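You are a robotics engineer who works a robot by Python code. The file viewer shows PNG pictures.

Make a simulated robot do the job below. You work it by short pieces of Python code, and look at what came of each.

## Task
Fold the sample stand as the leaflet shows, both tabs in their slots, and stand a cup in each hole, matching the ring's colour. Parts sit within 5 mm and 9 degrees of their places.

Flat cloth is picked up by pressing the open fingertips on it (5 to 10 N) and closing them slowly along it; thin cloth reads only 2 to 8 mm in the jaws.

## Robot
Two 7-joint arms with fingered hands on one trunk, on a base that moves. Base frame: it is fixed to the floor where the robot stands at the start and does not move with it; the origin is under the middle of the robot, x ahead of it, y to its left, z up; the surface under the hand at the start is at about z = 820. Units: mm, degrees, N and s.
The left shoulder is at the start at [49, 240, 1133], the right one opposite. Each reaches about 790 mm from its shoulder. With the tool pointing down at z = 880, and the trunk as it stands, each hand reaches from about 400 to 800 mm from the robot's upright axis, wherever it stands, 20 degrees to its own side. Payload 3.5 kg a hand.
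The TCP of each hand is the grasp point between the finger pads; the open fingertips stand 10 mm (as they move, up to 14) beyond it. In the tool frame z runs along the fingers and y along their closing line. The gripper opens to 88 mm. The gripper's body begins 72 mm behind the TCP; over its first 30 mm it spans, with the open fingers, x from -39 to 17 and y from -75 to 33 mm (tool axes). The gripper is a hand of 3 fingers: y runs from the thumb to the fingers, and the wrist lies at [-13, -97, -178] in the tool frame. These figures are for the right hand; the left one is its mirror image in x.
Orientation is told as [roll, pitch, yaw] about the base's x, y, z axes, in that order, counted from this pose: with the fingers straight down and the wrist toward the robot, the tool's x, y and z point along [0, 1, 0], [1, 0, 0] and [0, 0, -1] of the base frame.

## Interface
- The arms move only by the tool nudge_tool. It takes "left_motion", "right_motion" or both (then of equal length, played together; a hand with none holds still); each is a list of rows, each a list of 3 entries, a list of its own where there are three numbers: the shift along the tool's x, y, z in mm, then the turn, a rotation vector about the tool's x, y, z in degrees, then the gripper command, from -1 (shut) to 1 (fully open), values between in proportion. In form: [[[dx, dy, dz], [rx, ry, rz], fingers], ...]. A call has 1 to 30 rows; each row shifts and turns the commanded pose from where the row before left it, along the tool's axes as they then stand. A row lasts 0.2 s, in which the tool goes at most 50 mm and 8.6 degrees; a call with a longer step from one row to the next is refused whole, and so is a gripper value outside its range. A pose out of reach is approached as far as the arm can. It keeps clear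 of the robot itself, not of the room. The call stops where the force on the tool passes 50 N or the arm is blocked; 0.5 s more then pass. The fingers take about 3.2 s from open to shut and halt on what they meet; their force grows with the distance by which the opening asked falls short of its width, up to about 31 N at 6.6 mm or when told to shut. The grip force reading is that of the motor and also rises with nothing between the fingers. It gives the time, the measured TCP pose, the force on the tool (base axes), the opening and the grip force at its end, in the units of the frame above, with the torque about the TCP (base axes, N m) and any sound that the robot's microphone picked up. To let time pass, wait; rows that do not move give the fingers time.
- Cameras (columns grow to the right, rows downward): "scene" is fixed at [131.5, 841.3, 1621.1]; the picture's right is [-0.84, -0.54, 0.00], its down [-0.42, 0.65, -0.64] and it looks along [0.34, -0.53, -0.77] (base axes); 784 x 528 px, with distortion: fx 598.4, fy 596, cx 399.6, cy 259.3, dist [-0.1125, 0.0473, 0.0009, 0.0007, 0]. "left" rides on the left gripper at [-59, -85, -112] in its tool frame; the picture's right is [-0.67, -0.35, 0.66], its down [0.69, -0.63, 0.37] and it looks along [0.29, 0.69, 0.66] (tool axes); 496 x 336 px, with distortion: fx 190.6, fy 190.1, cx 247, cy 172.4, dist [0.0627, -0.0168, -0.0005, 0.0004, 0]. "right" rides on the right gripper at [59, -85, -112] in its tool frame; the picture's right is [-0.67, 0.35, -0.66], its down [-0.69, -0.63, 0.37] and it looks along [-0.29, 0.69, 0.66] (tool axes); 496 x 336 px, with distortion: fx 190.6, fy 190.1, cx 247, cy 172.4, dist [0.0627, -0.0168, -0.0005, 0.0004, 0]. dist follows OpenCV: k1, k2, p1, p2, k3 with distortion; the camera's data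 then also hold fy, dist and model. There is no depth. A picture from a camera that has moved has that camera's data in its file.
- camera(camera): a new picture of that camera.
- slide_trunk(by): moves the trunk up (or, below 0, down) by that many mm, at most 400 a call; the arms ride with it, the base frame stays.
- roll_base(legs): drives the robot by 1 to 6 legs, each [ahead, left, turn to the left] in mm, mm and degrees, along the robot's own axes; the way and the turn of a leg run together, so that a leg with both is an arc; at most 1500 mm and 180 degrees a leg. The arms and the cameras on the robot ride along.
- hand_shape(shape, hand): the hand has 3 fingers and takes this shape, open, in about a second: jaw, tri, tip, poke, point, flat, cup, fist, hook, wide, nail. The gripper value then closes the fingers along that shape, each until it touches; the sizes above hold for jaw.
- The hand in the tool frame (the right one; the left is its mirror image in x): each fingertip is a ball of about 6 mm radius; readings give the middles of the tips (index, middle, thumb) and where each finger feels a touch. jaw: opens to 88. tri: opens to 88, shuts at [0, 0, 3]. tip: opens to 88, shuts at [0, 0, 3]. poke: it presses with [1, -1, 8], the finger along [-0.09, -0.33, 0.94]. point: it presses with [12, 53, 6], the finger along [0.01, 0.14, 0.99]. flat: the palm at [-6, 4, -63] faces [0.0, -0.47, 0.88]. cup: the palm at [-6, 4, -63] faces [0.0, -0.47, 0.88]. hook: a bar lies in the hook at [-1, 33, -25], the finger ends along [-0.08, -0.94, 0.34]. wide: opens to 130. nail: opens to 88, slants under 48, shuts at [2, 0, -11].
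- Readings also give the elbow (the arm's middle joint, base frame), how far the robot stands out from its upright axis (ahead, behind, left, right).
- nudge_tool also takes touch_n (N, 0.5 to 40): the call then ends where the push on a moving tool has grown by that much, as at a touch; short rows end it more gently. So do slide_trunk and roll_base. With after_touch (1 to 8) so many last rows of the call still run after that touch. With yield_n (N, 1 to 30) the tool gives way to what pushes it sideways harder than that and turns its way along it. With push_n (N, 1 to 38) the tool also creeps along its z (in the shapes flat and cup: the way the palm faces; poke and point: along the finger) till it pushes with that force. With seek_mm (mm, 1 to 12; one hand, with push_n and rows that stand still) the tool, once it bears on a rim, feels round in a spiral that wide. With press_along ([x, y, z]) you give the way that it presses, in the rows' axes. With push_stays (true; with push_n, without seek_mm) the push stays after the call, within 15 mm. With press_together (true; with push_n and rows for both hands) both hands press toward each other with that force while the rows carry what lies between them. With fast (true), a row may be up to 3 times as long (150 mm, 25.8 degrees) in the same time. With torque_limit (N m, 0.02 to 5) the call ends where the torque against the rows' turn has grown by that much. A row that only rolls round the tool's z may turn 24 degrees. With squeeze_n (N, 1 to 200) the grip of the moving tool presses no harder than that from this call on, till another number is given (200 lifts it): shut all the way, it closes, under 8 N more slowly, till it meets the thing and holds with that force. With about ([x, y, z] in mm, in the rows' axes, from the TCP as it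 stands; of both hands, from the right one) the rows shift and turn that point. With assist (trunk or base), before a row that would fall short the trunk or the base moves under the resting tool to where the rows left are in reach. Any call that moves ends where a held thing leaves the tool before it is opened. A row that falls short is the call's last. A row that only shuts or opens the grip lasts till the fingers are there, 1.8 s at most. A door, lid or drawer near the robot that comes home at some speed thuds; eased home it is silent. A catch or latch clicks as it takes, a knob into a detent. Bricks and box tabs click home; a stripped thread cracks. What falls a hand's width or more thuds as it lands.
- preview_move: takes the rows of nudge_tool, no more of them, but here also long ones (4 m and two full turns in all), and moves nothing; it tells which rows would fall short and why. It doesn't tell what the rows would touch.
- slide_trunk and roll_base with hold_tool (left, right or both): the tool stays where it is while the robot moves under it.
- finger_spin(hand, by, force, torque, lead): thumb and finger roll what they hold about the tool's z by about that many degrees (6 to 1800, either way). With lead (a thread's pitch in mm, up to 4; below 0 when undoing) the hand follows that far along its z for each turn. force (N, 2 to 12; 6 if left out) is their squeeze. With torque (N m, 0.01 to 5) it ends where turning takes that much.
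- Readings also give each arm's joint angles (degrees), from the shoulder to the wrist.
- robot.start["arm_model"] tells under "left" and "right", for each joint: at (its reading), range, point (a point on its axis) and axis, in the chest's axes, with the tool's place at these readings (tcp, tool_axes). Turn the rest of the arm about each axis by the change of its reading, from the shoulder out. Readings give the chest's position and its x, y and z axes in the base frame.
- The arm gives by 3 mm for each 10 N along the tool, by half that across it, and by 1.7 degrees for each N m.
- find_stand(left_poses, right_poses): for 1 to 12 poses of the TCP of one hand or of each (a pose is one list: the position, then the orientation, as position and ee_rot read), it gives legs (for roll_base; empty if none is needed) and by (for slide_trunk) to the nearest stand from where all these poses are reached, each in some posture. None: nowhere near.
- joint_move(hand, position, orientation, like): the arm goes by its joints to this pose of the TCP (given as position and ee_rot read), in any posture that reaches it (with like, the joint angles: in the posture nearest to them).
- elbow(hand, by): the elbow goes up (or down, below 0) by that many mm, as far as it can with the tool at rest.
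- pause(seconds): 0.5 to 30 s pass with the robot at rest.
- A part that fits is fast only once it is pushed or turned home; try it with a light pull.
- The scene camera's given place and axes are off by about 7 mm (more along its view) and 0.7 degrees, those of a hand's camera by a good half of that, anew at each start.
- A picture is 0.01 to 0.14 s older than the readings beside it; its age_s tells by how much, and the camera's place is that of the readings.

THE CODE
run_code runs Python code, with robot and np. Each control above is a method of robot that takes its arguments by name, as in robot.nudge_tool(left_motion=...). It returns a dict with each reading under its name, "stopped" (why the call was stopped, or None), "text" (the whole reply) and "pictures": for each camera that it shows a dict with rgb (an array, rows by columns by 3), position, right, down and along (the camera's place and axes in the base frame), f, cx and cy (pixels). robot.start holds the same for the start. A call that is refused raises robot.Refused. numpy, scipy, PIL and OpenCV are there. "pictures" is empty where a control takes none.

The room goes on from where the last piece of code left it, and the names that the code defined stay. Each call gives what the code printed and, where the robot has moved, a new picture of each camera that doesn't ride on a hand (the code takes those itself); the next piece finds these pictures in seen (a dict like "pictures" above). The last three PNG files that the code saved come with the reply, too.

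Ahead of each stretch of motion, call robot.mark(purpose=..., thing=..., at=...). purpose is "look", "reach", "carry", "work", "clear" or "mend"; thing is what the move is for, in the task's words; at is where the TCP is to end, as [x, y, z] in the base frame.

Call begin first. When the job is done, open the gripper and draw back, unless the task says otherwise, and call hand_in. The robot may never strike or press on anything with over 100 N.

Request:
begin()

```text
The code runs in /workdir/runs/start0.
t: 0.0
left_position: [318.9, 387.4, 1094.4]
left_ee_rot: [-0.1, 0.0, -0.1]
left_force: [0.3, -0.2, -0.5]
left_ft_torque: [0.0, 0.03, -0.02]
left_width: 87.3
left_gripper_force: 0.0
left_shape: jaw
left_fingertips: [[-4.6, 47.8, 2.0], [8.9, 49.6, 3.3], [0.3, -49.6, 1.8]]
left_joint angles: [-20.8, 82.2, 67.0, 136.4, 127.6, -109.3, 70.8]
left_elbow: [19.2, 540.5, 1125.9]
right_position: [341.3, 21.2, 1086.5]
right_ee_rot: [0.0, 0.0, 0.0]
right_force: [-0.2, -0.1, 0.5]
right_ft_torque: [-0.01, 0.02, 0.01]
right_width: 87.6
right_gripper_force: 0.1
right_shape: jaw
right_fingertips: [[6.2, 48.9, 2.2], [-8.9, 50.1, 2.9], [0.2, -50.4, 1.2]]
right_joint angles: [126.0, 39.1, -74.5, 128.0, -132.4, 114.8, -101.6]
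right_elbow: [335.1, -261.8, 1314.4]
trunk travel left (down, up): [-213.0, 242.0]
robot x, y, heading: [0.1, 2.9, 0.1]
stands out: [412.0, 230.0, 609.0, 323.0]
chest position: [18.8, 2.9, 1135.6]
chest axes: [[0.9877, -0.0002, -0.1564], [0.0, 1.0, -0.0016], [0.1564, 0.0016, 0.9877]]
at 0 s; pictures: scene
```

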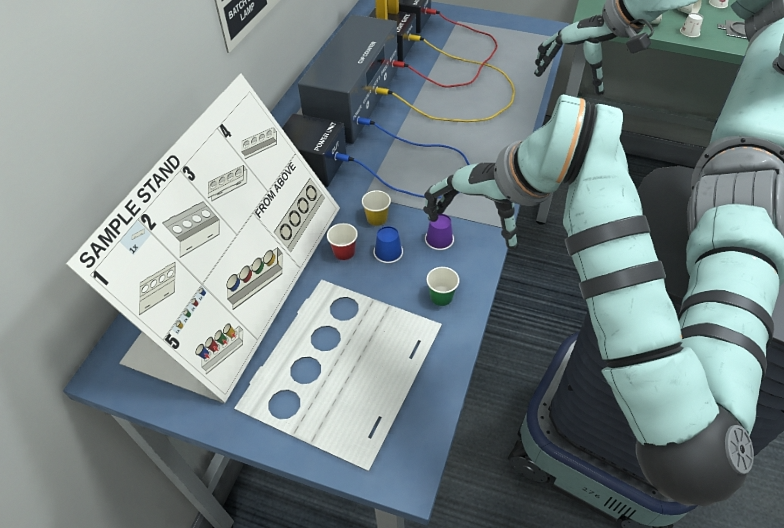

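```python
from PIL import Image
import cv2, json
print(robot.start.keys())
print(robot.start['text'])
print(robot.start['arm_model'])
P={}
for c in ['scene','left','right']:
    r=robot.camera(camera=c)
    p=r['pictures'][c]; P[c]=p
    print(c,{k:v for k,v in p.items() if k!='rgb'})
im=Image.fromarray(P['scene']['rgb'])
im.crop((50,60,370,420)).resize((1280,1440),Image.LANCZOS).save('a.png')
Image.fromarray(P['left']['rgb']).resize((1488,1008),Image.LANCZOS).save('b.png')
Image.fromarray(P['right']['rgb']).resize((1488,1008),Image.LANCZOS).save('c.png')
```

```text
dict_keys(['stopped', 'text', 't', 'left_position', 'left_ee_rot', 'left_force', 'left_ft_torque', 'left_width', 'left_gripper_force', 'left_shape', 'left_fingertips', 'left_joint angles', 'left_elbow', 'right_position', 'right_ee_rot', 'right_force', 'right_ft_torque', 'right_width', 'right_gripper_force', 'right_shape', 'right_fingertips', 'right_joint angles', 'right_elbow', 'trunk travel left (down, up)', 'robot x, y, heading', 'stands out', 'chest position', 'chest axes', 'pictures', 'arm_model'])
t: 0.0
left_position: [318.9, 387.4, 1094.4]
left_ee_rot: [-0.1, 0.0, -0.1]
left_force: [0.3, -0.2, -0.5]
left_ft_torque: [0.0, 0.03, -0.02]
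left_width: 87.3
left_gripper_force: 0.0
left_shape: jaw
left_fingertips: [[-4.6, 47.8, 2.0], [8.9, 49.6, 3.3], [0.3, -49.6, 1.8]]
left_joint angles: [-20.8, 82.2, 67.0, 136.4, 127.6, -109.3, 70.8]
left_elbow: [19.2, 540.5, 1125.9]
right_position: [341.3, 21.2, 1086.5]
right_ee_rot: [0.0, 0.0, 0.0]
right_force: [-0.2, -0.1, 0.5]
right_ft_torque: [-0.01, 0.02, 0.01]
right_width: 87.6
right_gripper_force: 0.1
right_shape: jaw
right_fingertips: [[6.2, 48.9, 2.2], [-8.9, 50.1, 2.9], [0.2, -50.4, 1.2]]
right_joint angles: [126.0, 39.1, -74.5, 128.0, -132.4, 114.8, -101.6]
right_elbow: [335.1, -261.8, 1314.4]
trunk travel left (down, up): [-213.0, 242.0]
robot x, y, heading: [0.1, 2.9, 0.1]
stands out: [412.0, 230.0, 609.0, 323.0]
chest position: [18.8, 2.9, 1135.6]
chest axes: [[0.9877, -0.0002, -0.1564], [0.0, 1.0, -0.0016], [0.1564, 0.0016, 0.9877]]
{'left': {'at': [-20.83, 82.15, 66.98, 136.35, 127.62, -109.27, 70.84], 'range': [[-66.0, 170.0], [-23.0, 147.0], [-147.0, 147.0], [2.0, 144.0], [-164.0, 164.0], [-164.0, 164.0], [-172.0, 172.0]], 'point': [[37.5, 171.2, 1.2], [30.4, 238.2, 2.5], [16.8, 327.0, -7.3], [4.1, 539.4, -9.2], [66.6, 509.2, 57.0], [176.4, 395.4, 170.1], [216.0, 395.5, 132.0]], 'axis': [[0.0008, -0.9549, -0.297], [0.9353, 0.1058, -0.3376], [0.1505, -0.9826, 0.1089], [0.7357, 0.0377, -0.6763], [-0.5647, 0.5855, -0.5816], [-0.9279, -0.2825, -0.2434], [-0.7205, -0.0015, 0.6934]], 'slides': [False, False, False, False, False, False, False], 'tcp': [300.1, 383.1, 9.8], 'tool_axes': [[0.001, 1.0, 0.0031], [0.9874, -0.0015, 0.1581], [0.1581, 0.0029, -0.9874]]}, 'right': {'at': [126.01, 39.14, -74.48, 127.95, -132.35, 114.75, -101.56], 'range': [[-66.0, 170.0], [-23.0, 147.0], [-147.0, 147.0], [2.0, 144.0], [-164.0, 164.0], [-164.0, 164.0], [-172.0, 172.0]], 'point':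 [[37.5, -174.8, 0.6], [53.6, -232.9, 30.8], [121.3, -250.7, 88.0], [283.0, -263.8, 225.6], [269.9, -169.1, 217.6], [200.9, 4.6, 164.4], [240.4, 4.7, 126.2]], 'axis': [[-0.0004, -0.9558, 0.294], [0.5896, -0.2377, -0.7719], [0.749, -0.1968, 0.6327], [-0.649, -0.0255, 0.7604], [-0.3554, 0.8939, -0.2733], [-0.2297, 0.1755, -0.9573], [0.7194, 0.0022, -0.6946]], 'slides': [False, False, False, False, False, False, False], 'tcp': [324.4, 17.8, 4.0], 'tool_axes': [[-0.0009, 1.0, 0.0022], [0.9877, 0.0006, 0.1565], [0.1565, 0.0024, -0.9877]]}}
scene {'position': array([ 131.5,  841.3, 1621.1]), 'right': array([-0.8403, -0.542 ,  0.    ]), 'down': array([-0.4184,  0.6487, -0.6357]), 'along': array([ 0.3446, -0.5342, -0.772 ]), 'f': 598.4, 'cx': 399.6, 'cy': 259.3, 'fy': 596.0, 'dist': array([-0.1125,  0.0473,  0.0009,  0.0007,  0.    ]), 'model': 'radial', 'age_s': 0.119}
left {'position': array([ 234.2,  328.1, 1208. ]), 'right': array([-0.3498, -0.6694, -0.6553]), 'down': array([-0.6293,  0.6862, -0.3651]), 'along': array([ 0.6941,  0.2847, -0.6613]), 'f': 190.6, 'cx': 247.0, 'cy': 172.4, 'fy': 190.1, 'dist': array([ 0.0627, -0.0168, -0.0005,  0.0004,  0.    ]), 'model': 'radial', 'age_s': 0.022}
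right {'position': array([ 257.2,   81.1, 1199.5]), 'right': array([ 0.3494, -0.6683,  0.6568]), 'down': array([-0.6302, -0.6864, -0.363 ]), 'along': array([ 0.6934, -0.287 , -0.6609]), 'f': 190.6, 'cx': 247.0, 'cy': 172.4, 'fy': 190.1, 'dist': array([ 0.0627, -0.0168, -0.0005,  0.0004,  0.    ]), 'model': 'radial', 'age_s': 0.024}
at 0 s; pictures: a.png, b.png, c.png
```

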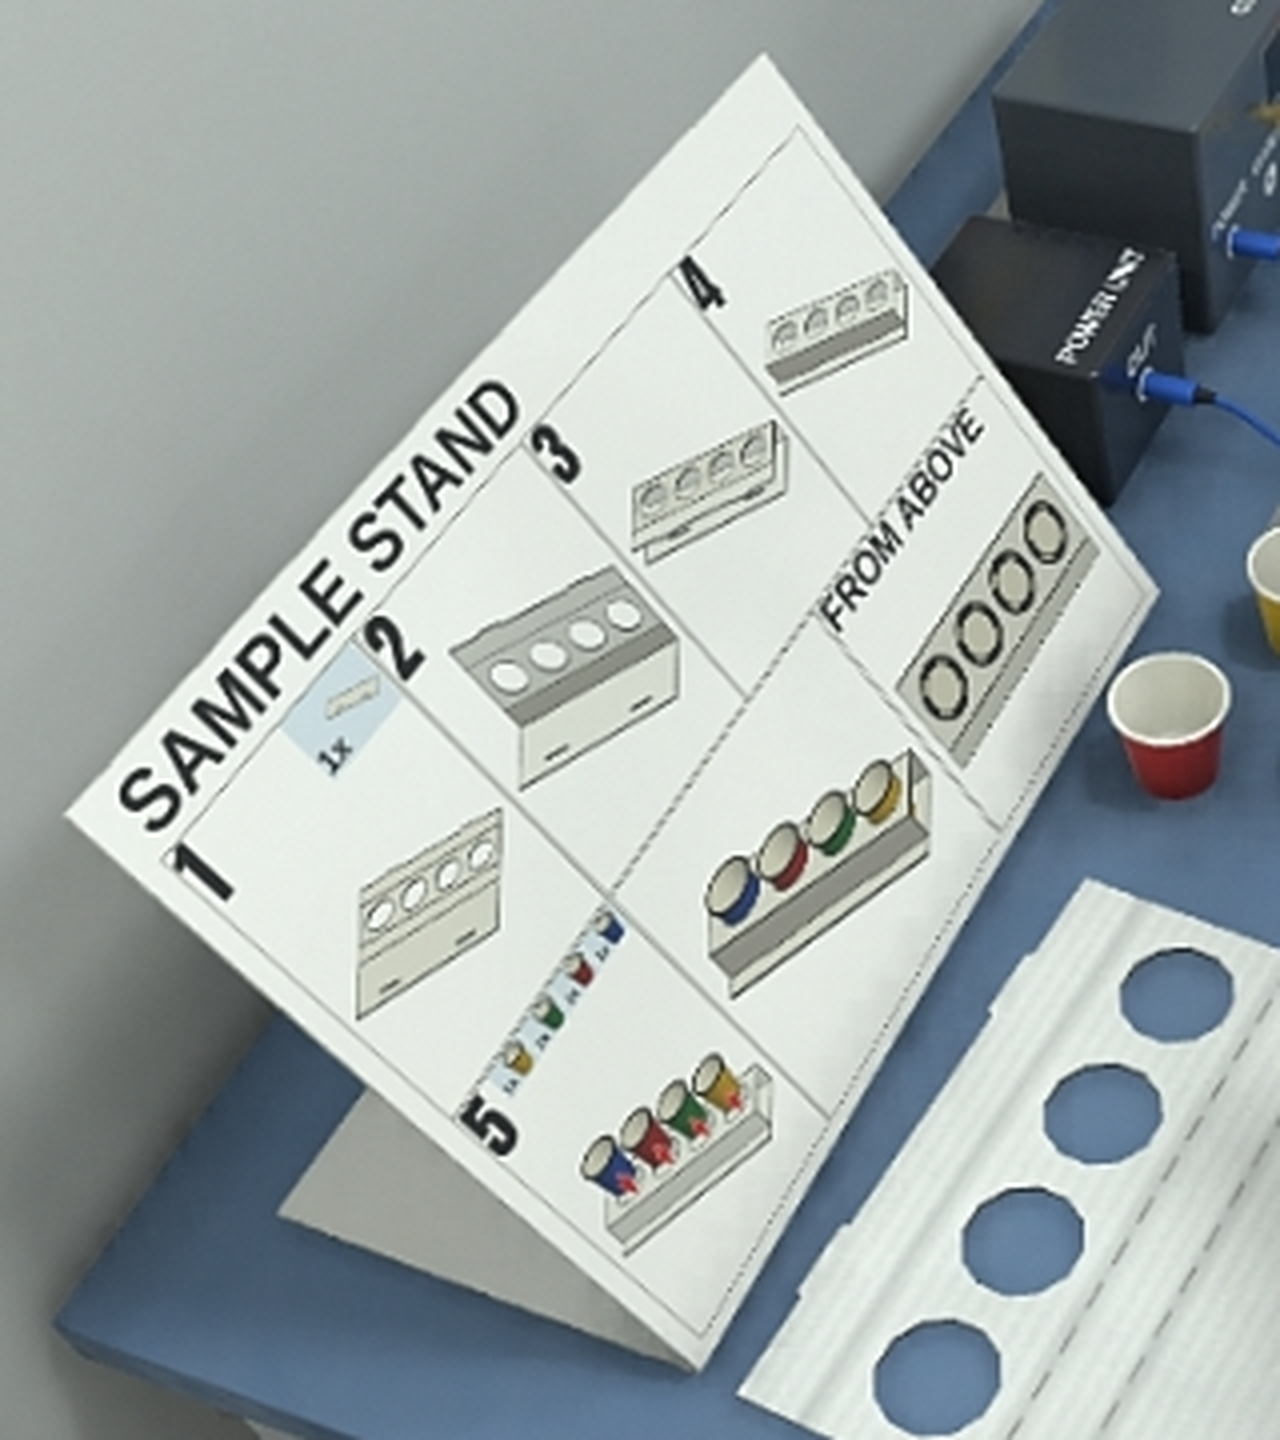

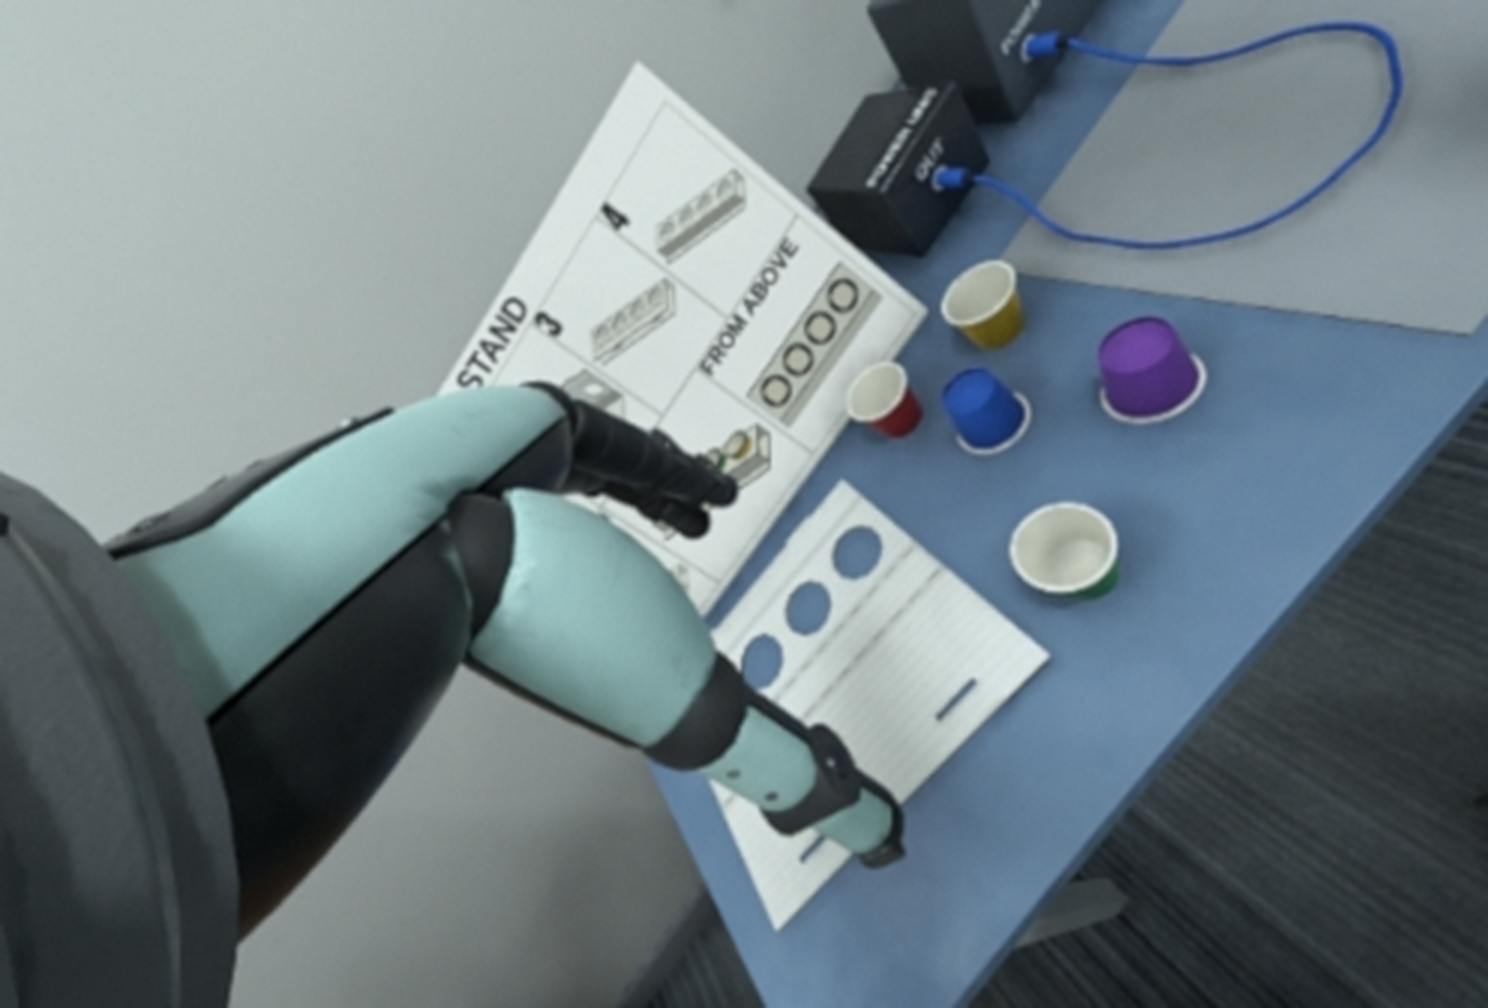

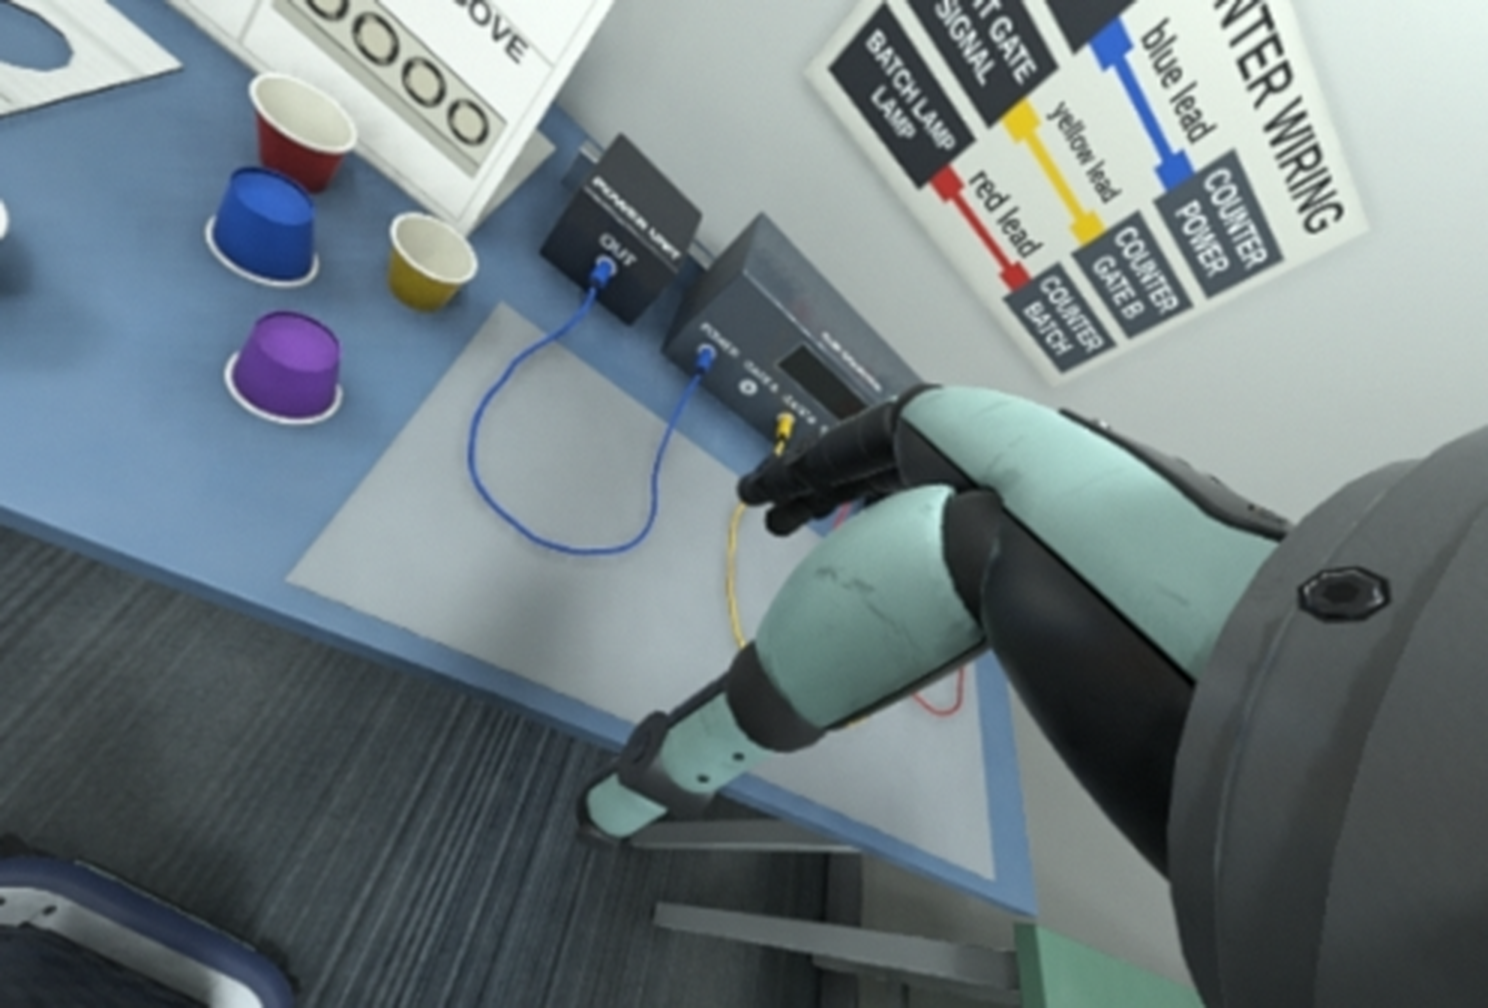

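```python
from scipy.spatial.transform import Rotation as Rot
from PIL import ImageDraw
def K(p): return np.array([[p['f'],0,p['cx']],[0,p['fy'],p['cy']],[0,0,1.]])
def Rc(p):
    M=np.array([p['right'],p['down'],p['along']],float); U,S,V=np.linalg.svd(M); return U@V
def ray(p,u,v):
    x=cv2.undistortPoints(np.array([[[u,v]]],float),K(p),np.array(p['dist'],float))[0,0]
    d=Rc(p).T@np.array([x[0],x[1],1.]); return d/np.linalg.norm(d)
def onz(p,u,v,z):
    d=ray(p,u,v); o=np.array(p['position'],float); return o+d*(z-o[2])/d[2]
def proj(p,X):
    X=np.asarray(X,float); c=(X-p['position'])@Rc(p).T
    x=c[...,0]/c[...,2]; y=c[...,1]/c[...,2]; k1,k2,p1,p2,k3=p['dist']; r2=x*x+y*y
    f=1+k1*r2+k2*r2*r2
    xd=x*f+2*p1*x*y+p2*(r2+2*x*x); yd=y*f+p1*(r2+2*y*y)+2*p2*x*y
    uv=np.stack([xd*p['f']+p['cx'],yd*p['fy']+p['cy']],-1)
    uv[(c[...,2]<=0)|(r2>4)]=-1e4
    return uv
def tri(obs):
    A=np.zeros((3,3));b=np.zeros(3)
    for p,u,v in obs:
        d=ray(p,u,v);M=np.eye(3)-np.outer(d,d);A+=M;b+=M@p['position']
    X=np.linalg.solve(A,b)
    return X,[np.round(proj(p,X[None])[0]-[u,v],1) for p,u,v in obs]
def snap(c,n=4):
    ps=[robot.camera(camera=c)['pictures'][c] for i in range(n)]
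    p=dict(ps[-1]); p['rgb']=np.mean([q['rgb'].astype(float) for q in ps],0).round().astype(np.uint8); return p
def top(p,z,x0,x1,y0,y1,s=3,grid=20):
    xs=np.arange(x1,x0,-1/s); ys=np.arange(y1,y0,-1/s)
    X,Y=np.meshgrid(xs,ys,indexing='ij')
    uv=proj(p,np.stack([X,Y,np.full_like(X,z)],-1)).astype(np.float32)
    im=Image.fromarray(cv2.remap(p['rgb'],uv[...,0],uv[...,1],cv2.INTER_CUBIC))
    d=ImageDraw.Draw(im)
    for x in range(int(np.ceil(x0/grid))*grid,int(x1),grid):
        d.text((2,(x1-x)*s-5),str(x),fill=(255,0,0))
        for y in range(int(np.ceil(y0/grid))*grid,int(y1),grid):
            d.ellipse([(y1-y)*s-1,(x1-x)*s-1,(y1-y)*s+1,(x1-x)*s+1],fill=(255,0,0))
    for y in range(int(np.ceil(y0/grid))*grid,int(y1),grid): d.text(((y1-y)*s-8,2),str(y),fill=(255,0,0))
    return im
S0=snap('scene',8); L0=snap('left',8); R0=snap('right',8)
top(S0,820,250,720,130,740,2.5).save('a.png')
src=np.array([[50+65/4,60+813/4],[50+765/4,60+52/4],[50+1160/4,60+593/4],[50+698/4,60+1370/4]],np.float32)-0.5
dst=np.array([[0,0],[1600,0],[1600,1130],[0,1130]],np.float32)
H=cv2.getPerspectiveTransform(src,dst)
Image.fromarray(cv2.warpPerspective(S0['rgb'],H,(1600,1130),flags=cv2.INTER_CUBIC)).save('b.png')
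top(L0,820,250,720,130,740,2.5).save('c.png')
```

```text
at 0 s; pictures: a.png, b.png, c.png
```

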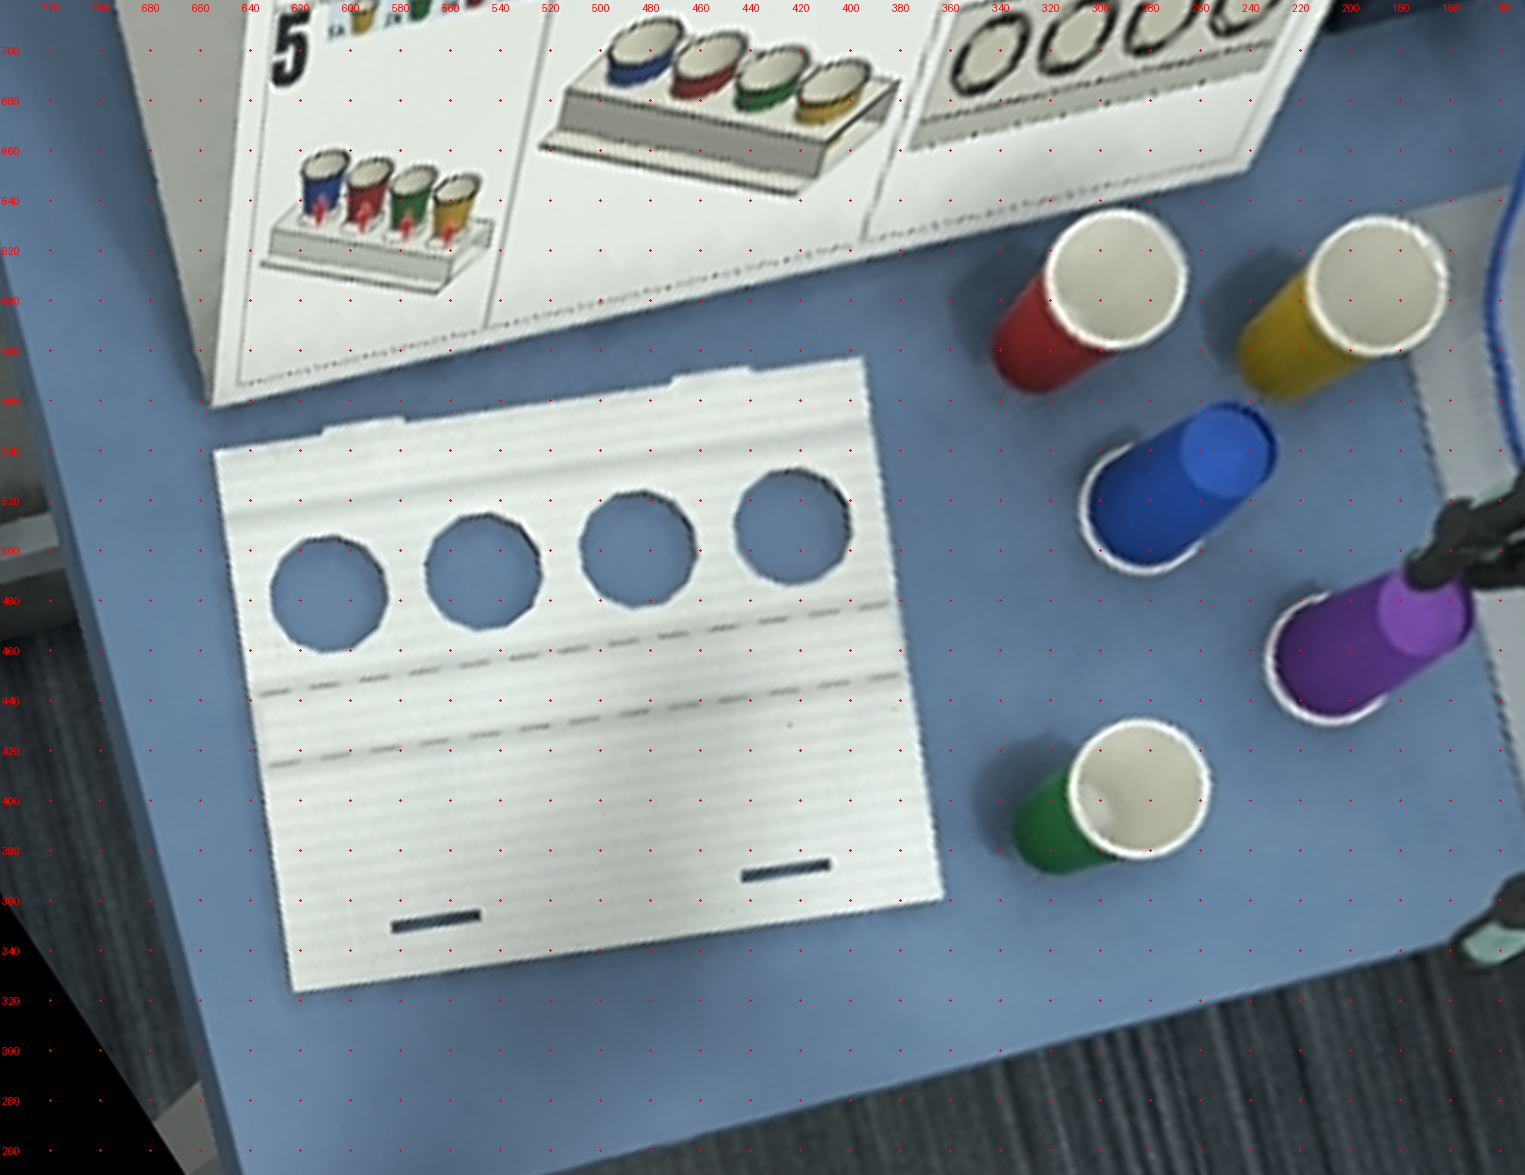

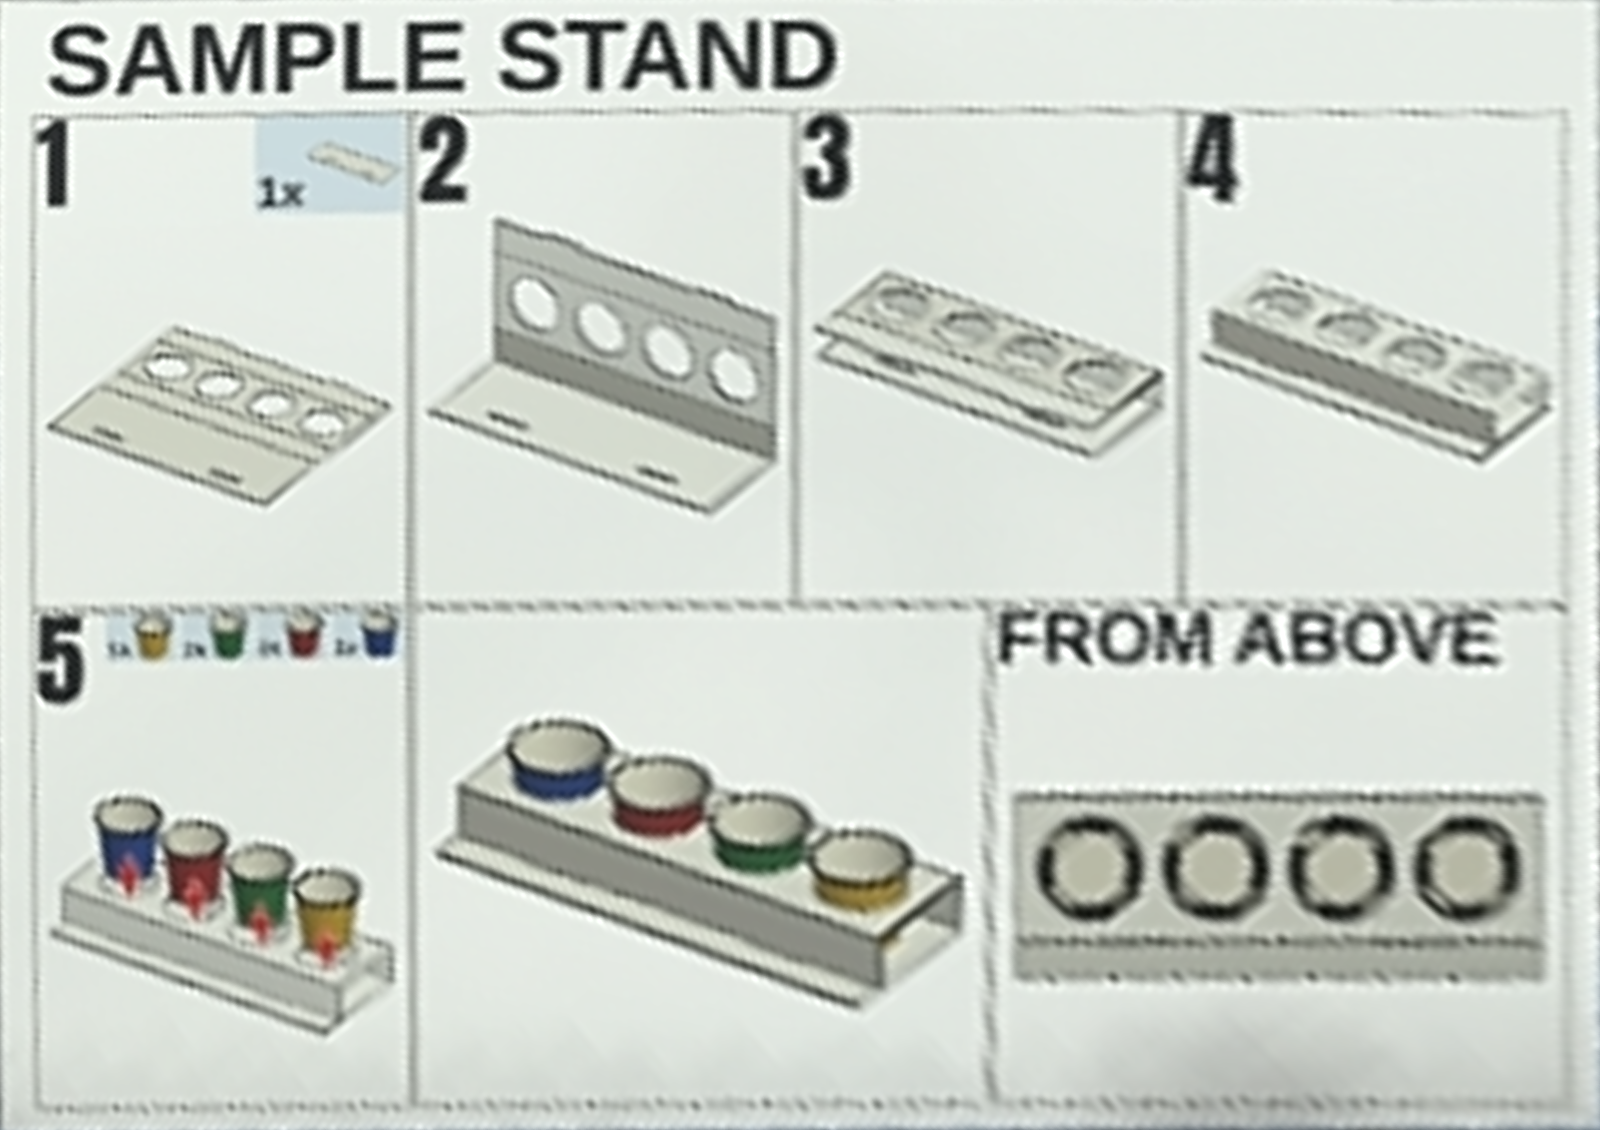

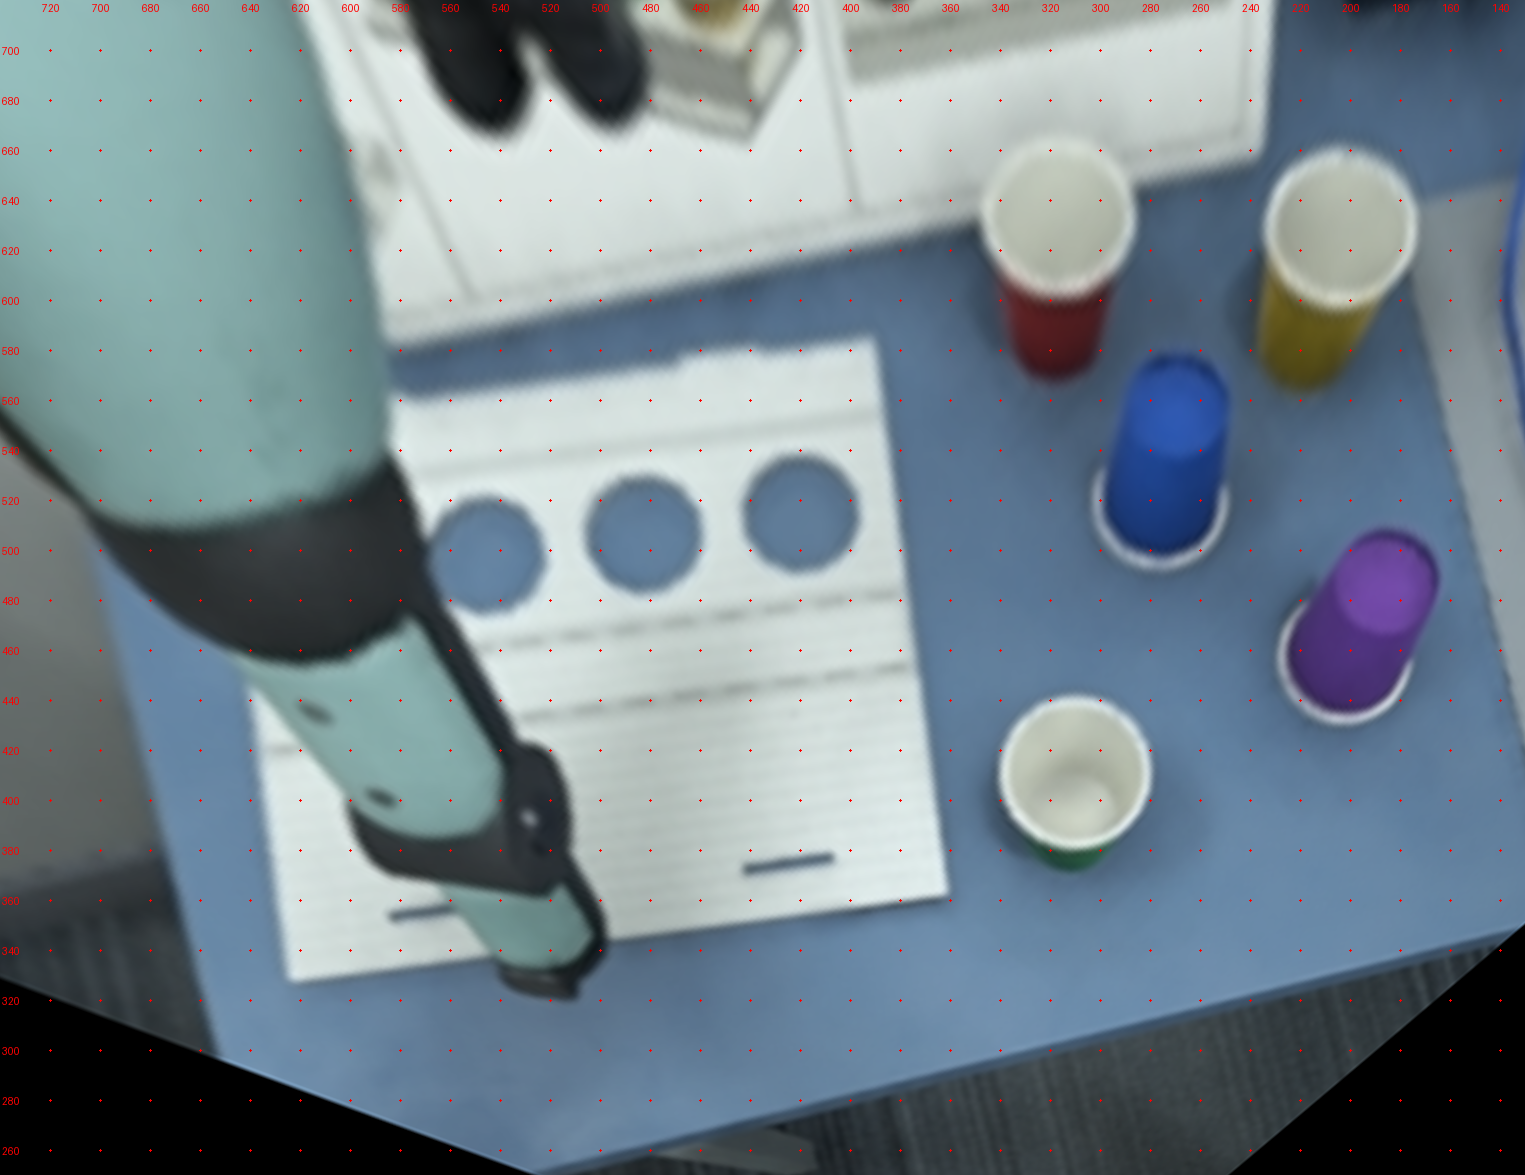

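```python
def zoom(p,box,s,name,pts=None,grid=10):
    u0,v0,u1,v1=box
    im=Image.fromarray(p['rgb']).crop(box).resize((int((u1-u0)*s),int((v1-v0)*s)),Image.BICUBIC)
    d=ImageDraw.Draw(im)
    if grid:
        for u in range(int(np.ceil(u0/grid))*grid,u1,grid):
            d.text(((u-u0+.5)*s-8,0),str(u),fill=(255,0,0))
            for v in range(int(np.ceil(v0/grid))*grid,v1,grid):
                x,y=(u-u0+.5)*s,(v-v0+.5)*s; d.ellipse([x-1,y-1,x+1,y+1],fill=(255,0,0))
        for v in range(int(np.ceil(v0/grid))*grid,v1,grid): d.text((0,(v-v0+.5)*s-5),str(v),fill=(255,0,0))
    if pts is not None:
        for u,v in proj(p,np.array(pts,float)):
            x,y=(u-u0+.5)*s,(v-v0+.5)*s; d.ellipse([x-2,y-2,x+2,y+2],fill=(255,0,255))
    im.save(name)
zoom(S0,(225,265,455,480),6,'a.png')
zoom(R0,(0,0,180,150),8,'b.png')
zoom(L0,(220,80,420,320),6,'c.png')
```

```text
at 0 s; pictures: a.png, b.png, c.png
```

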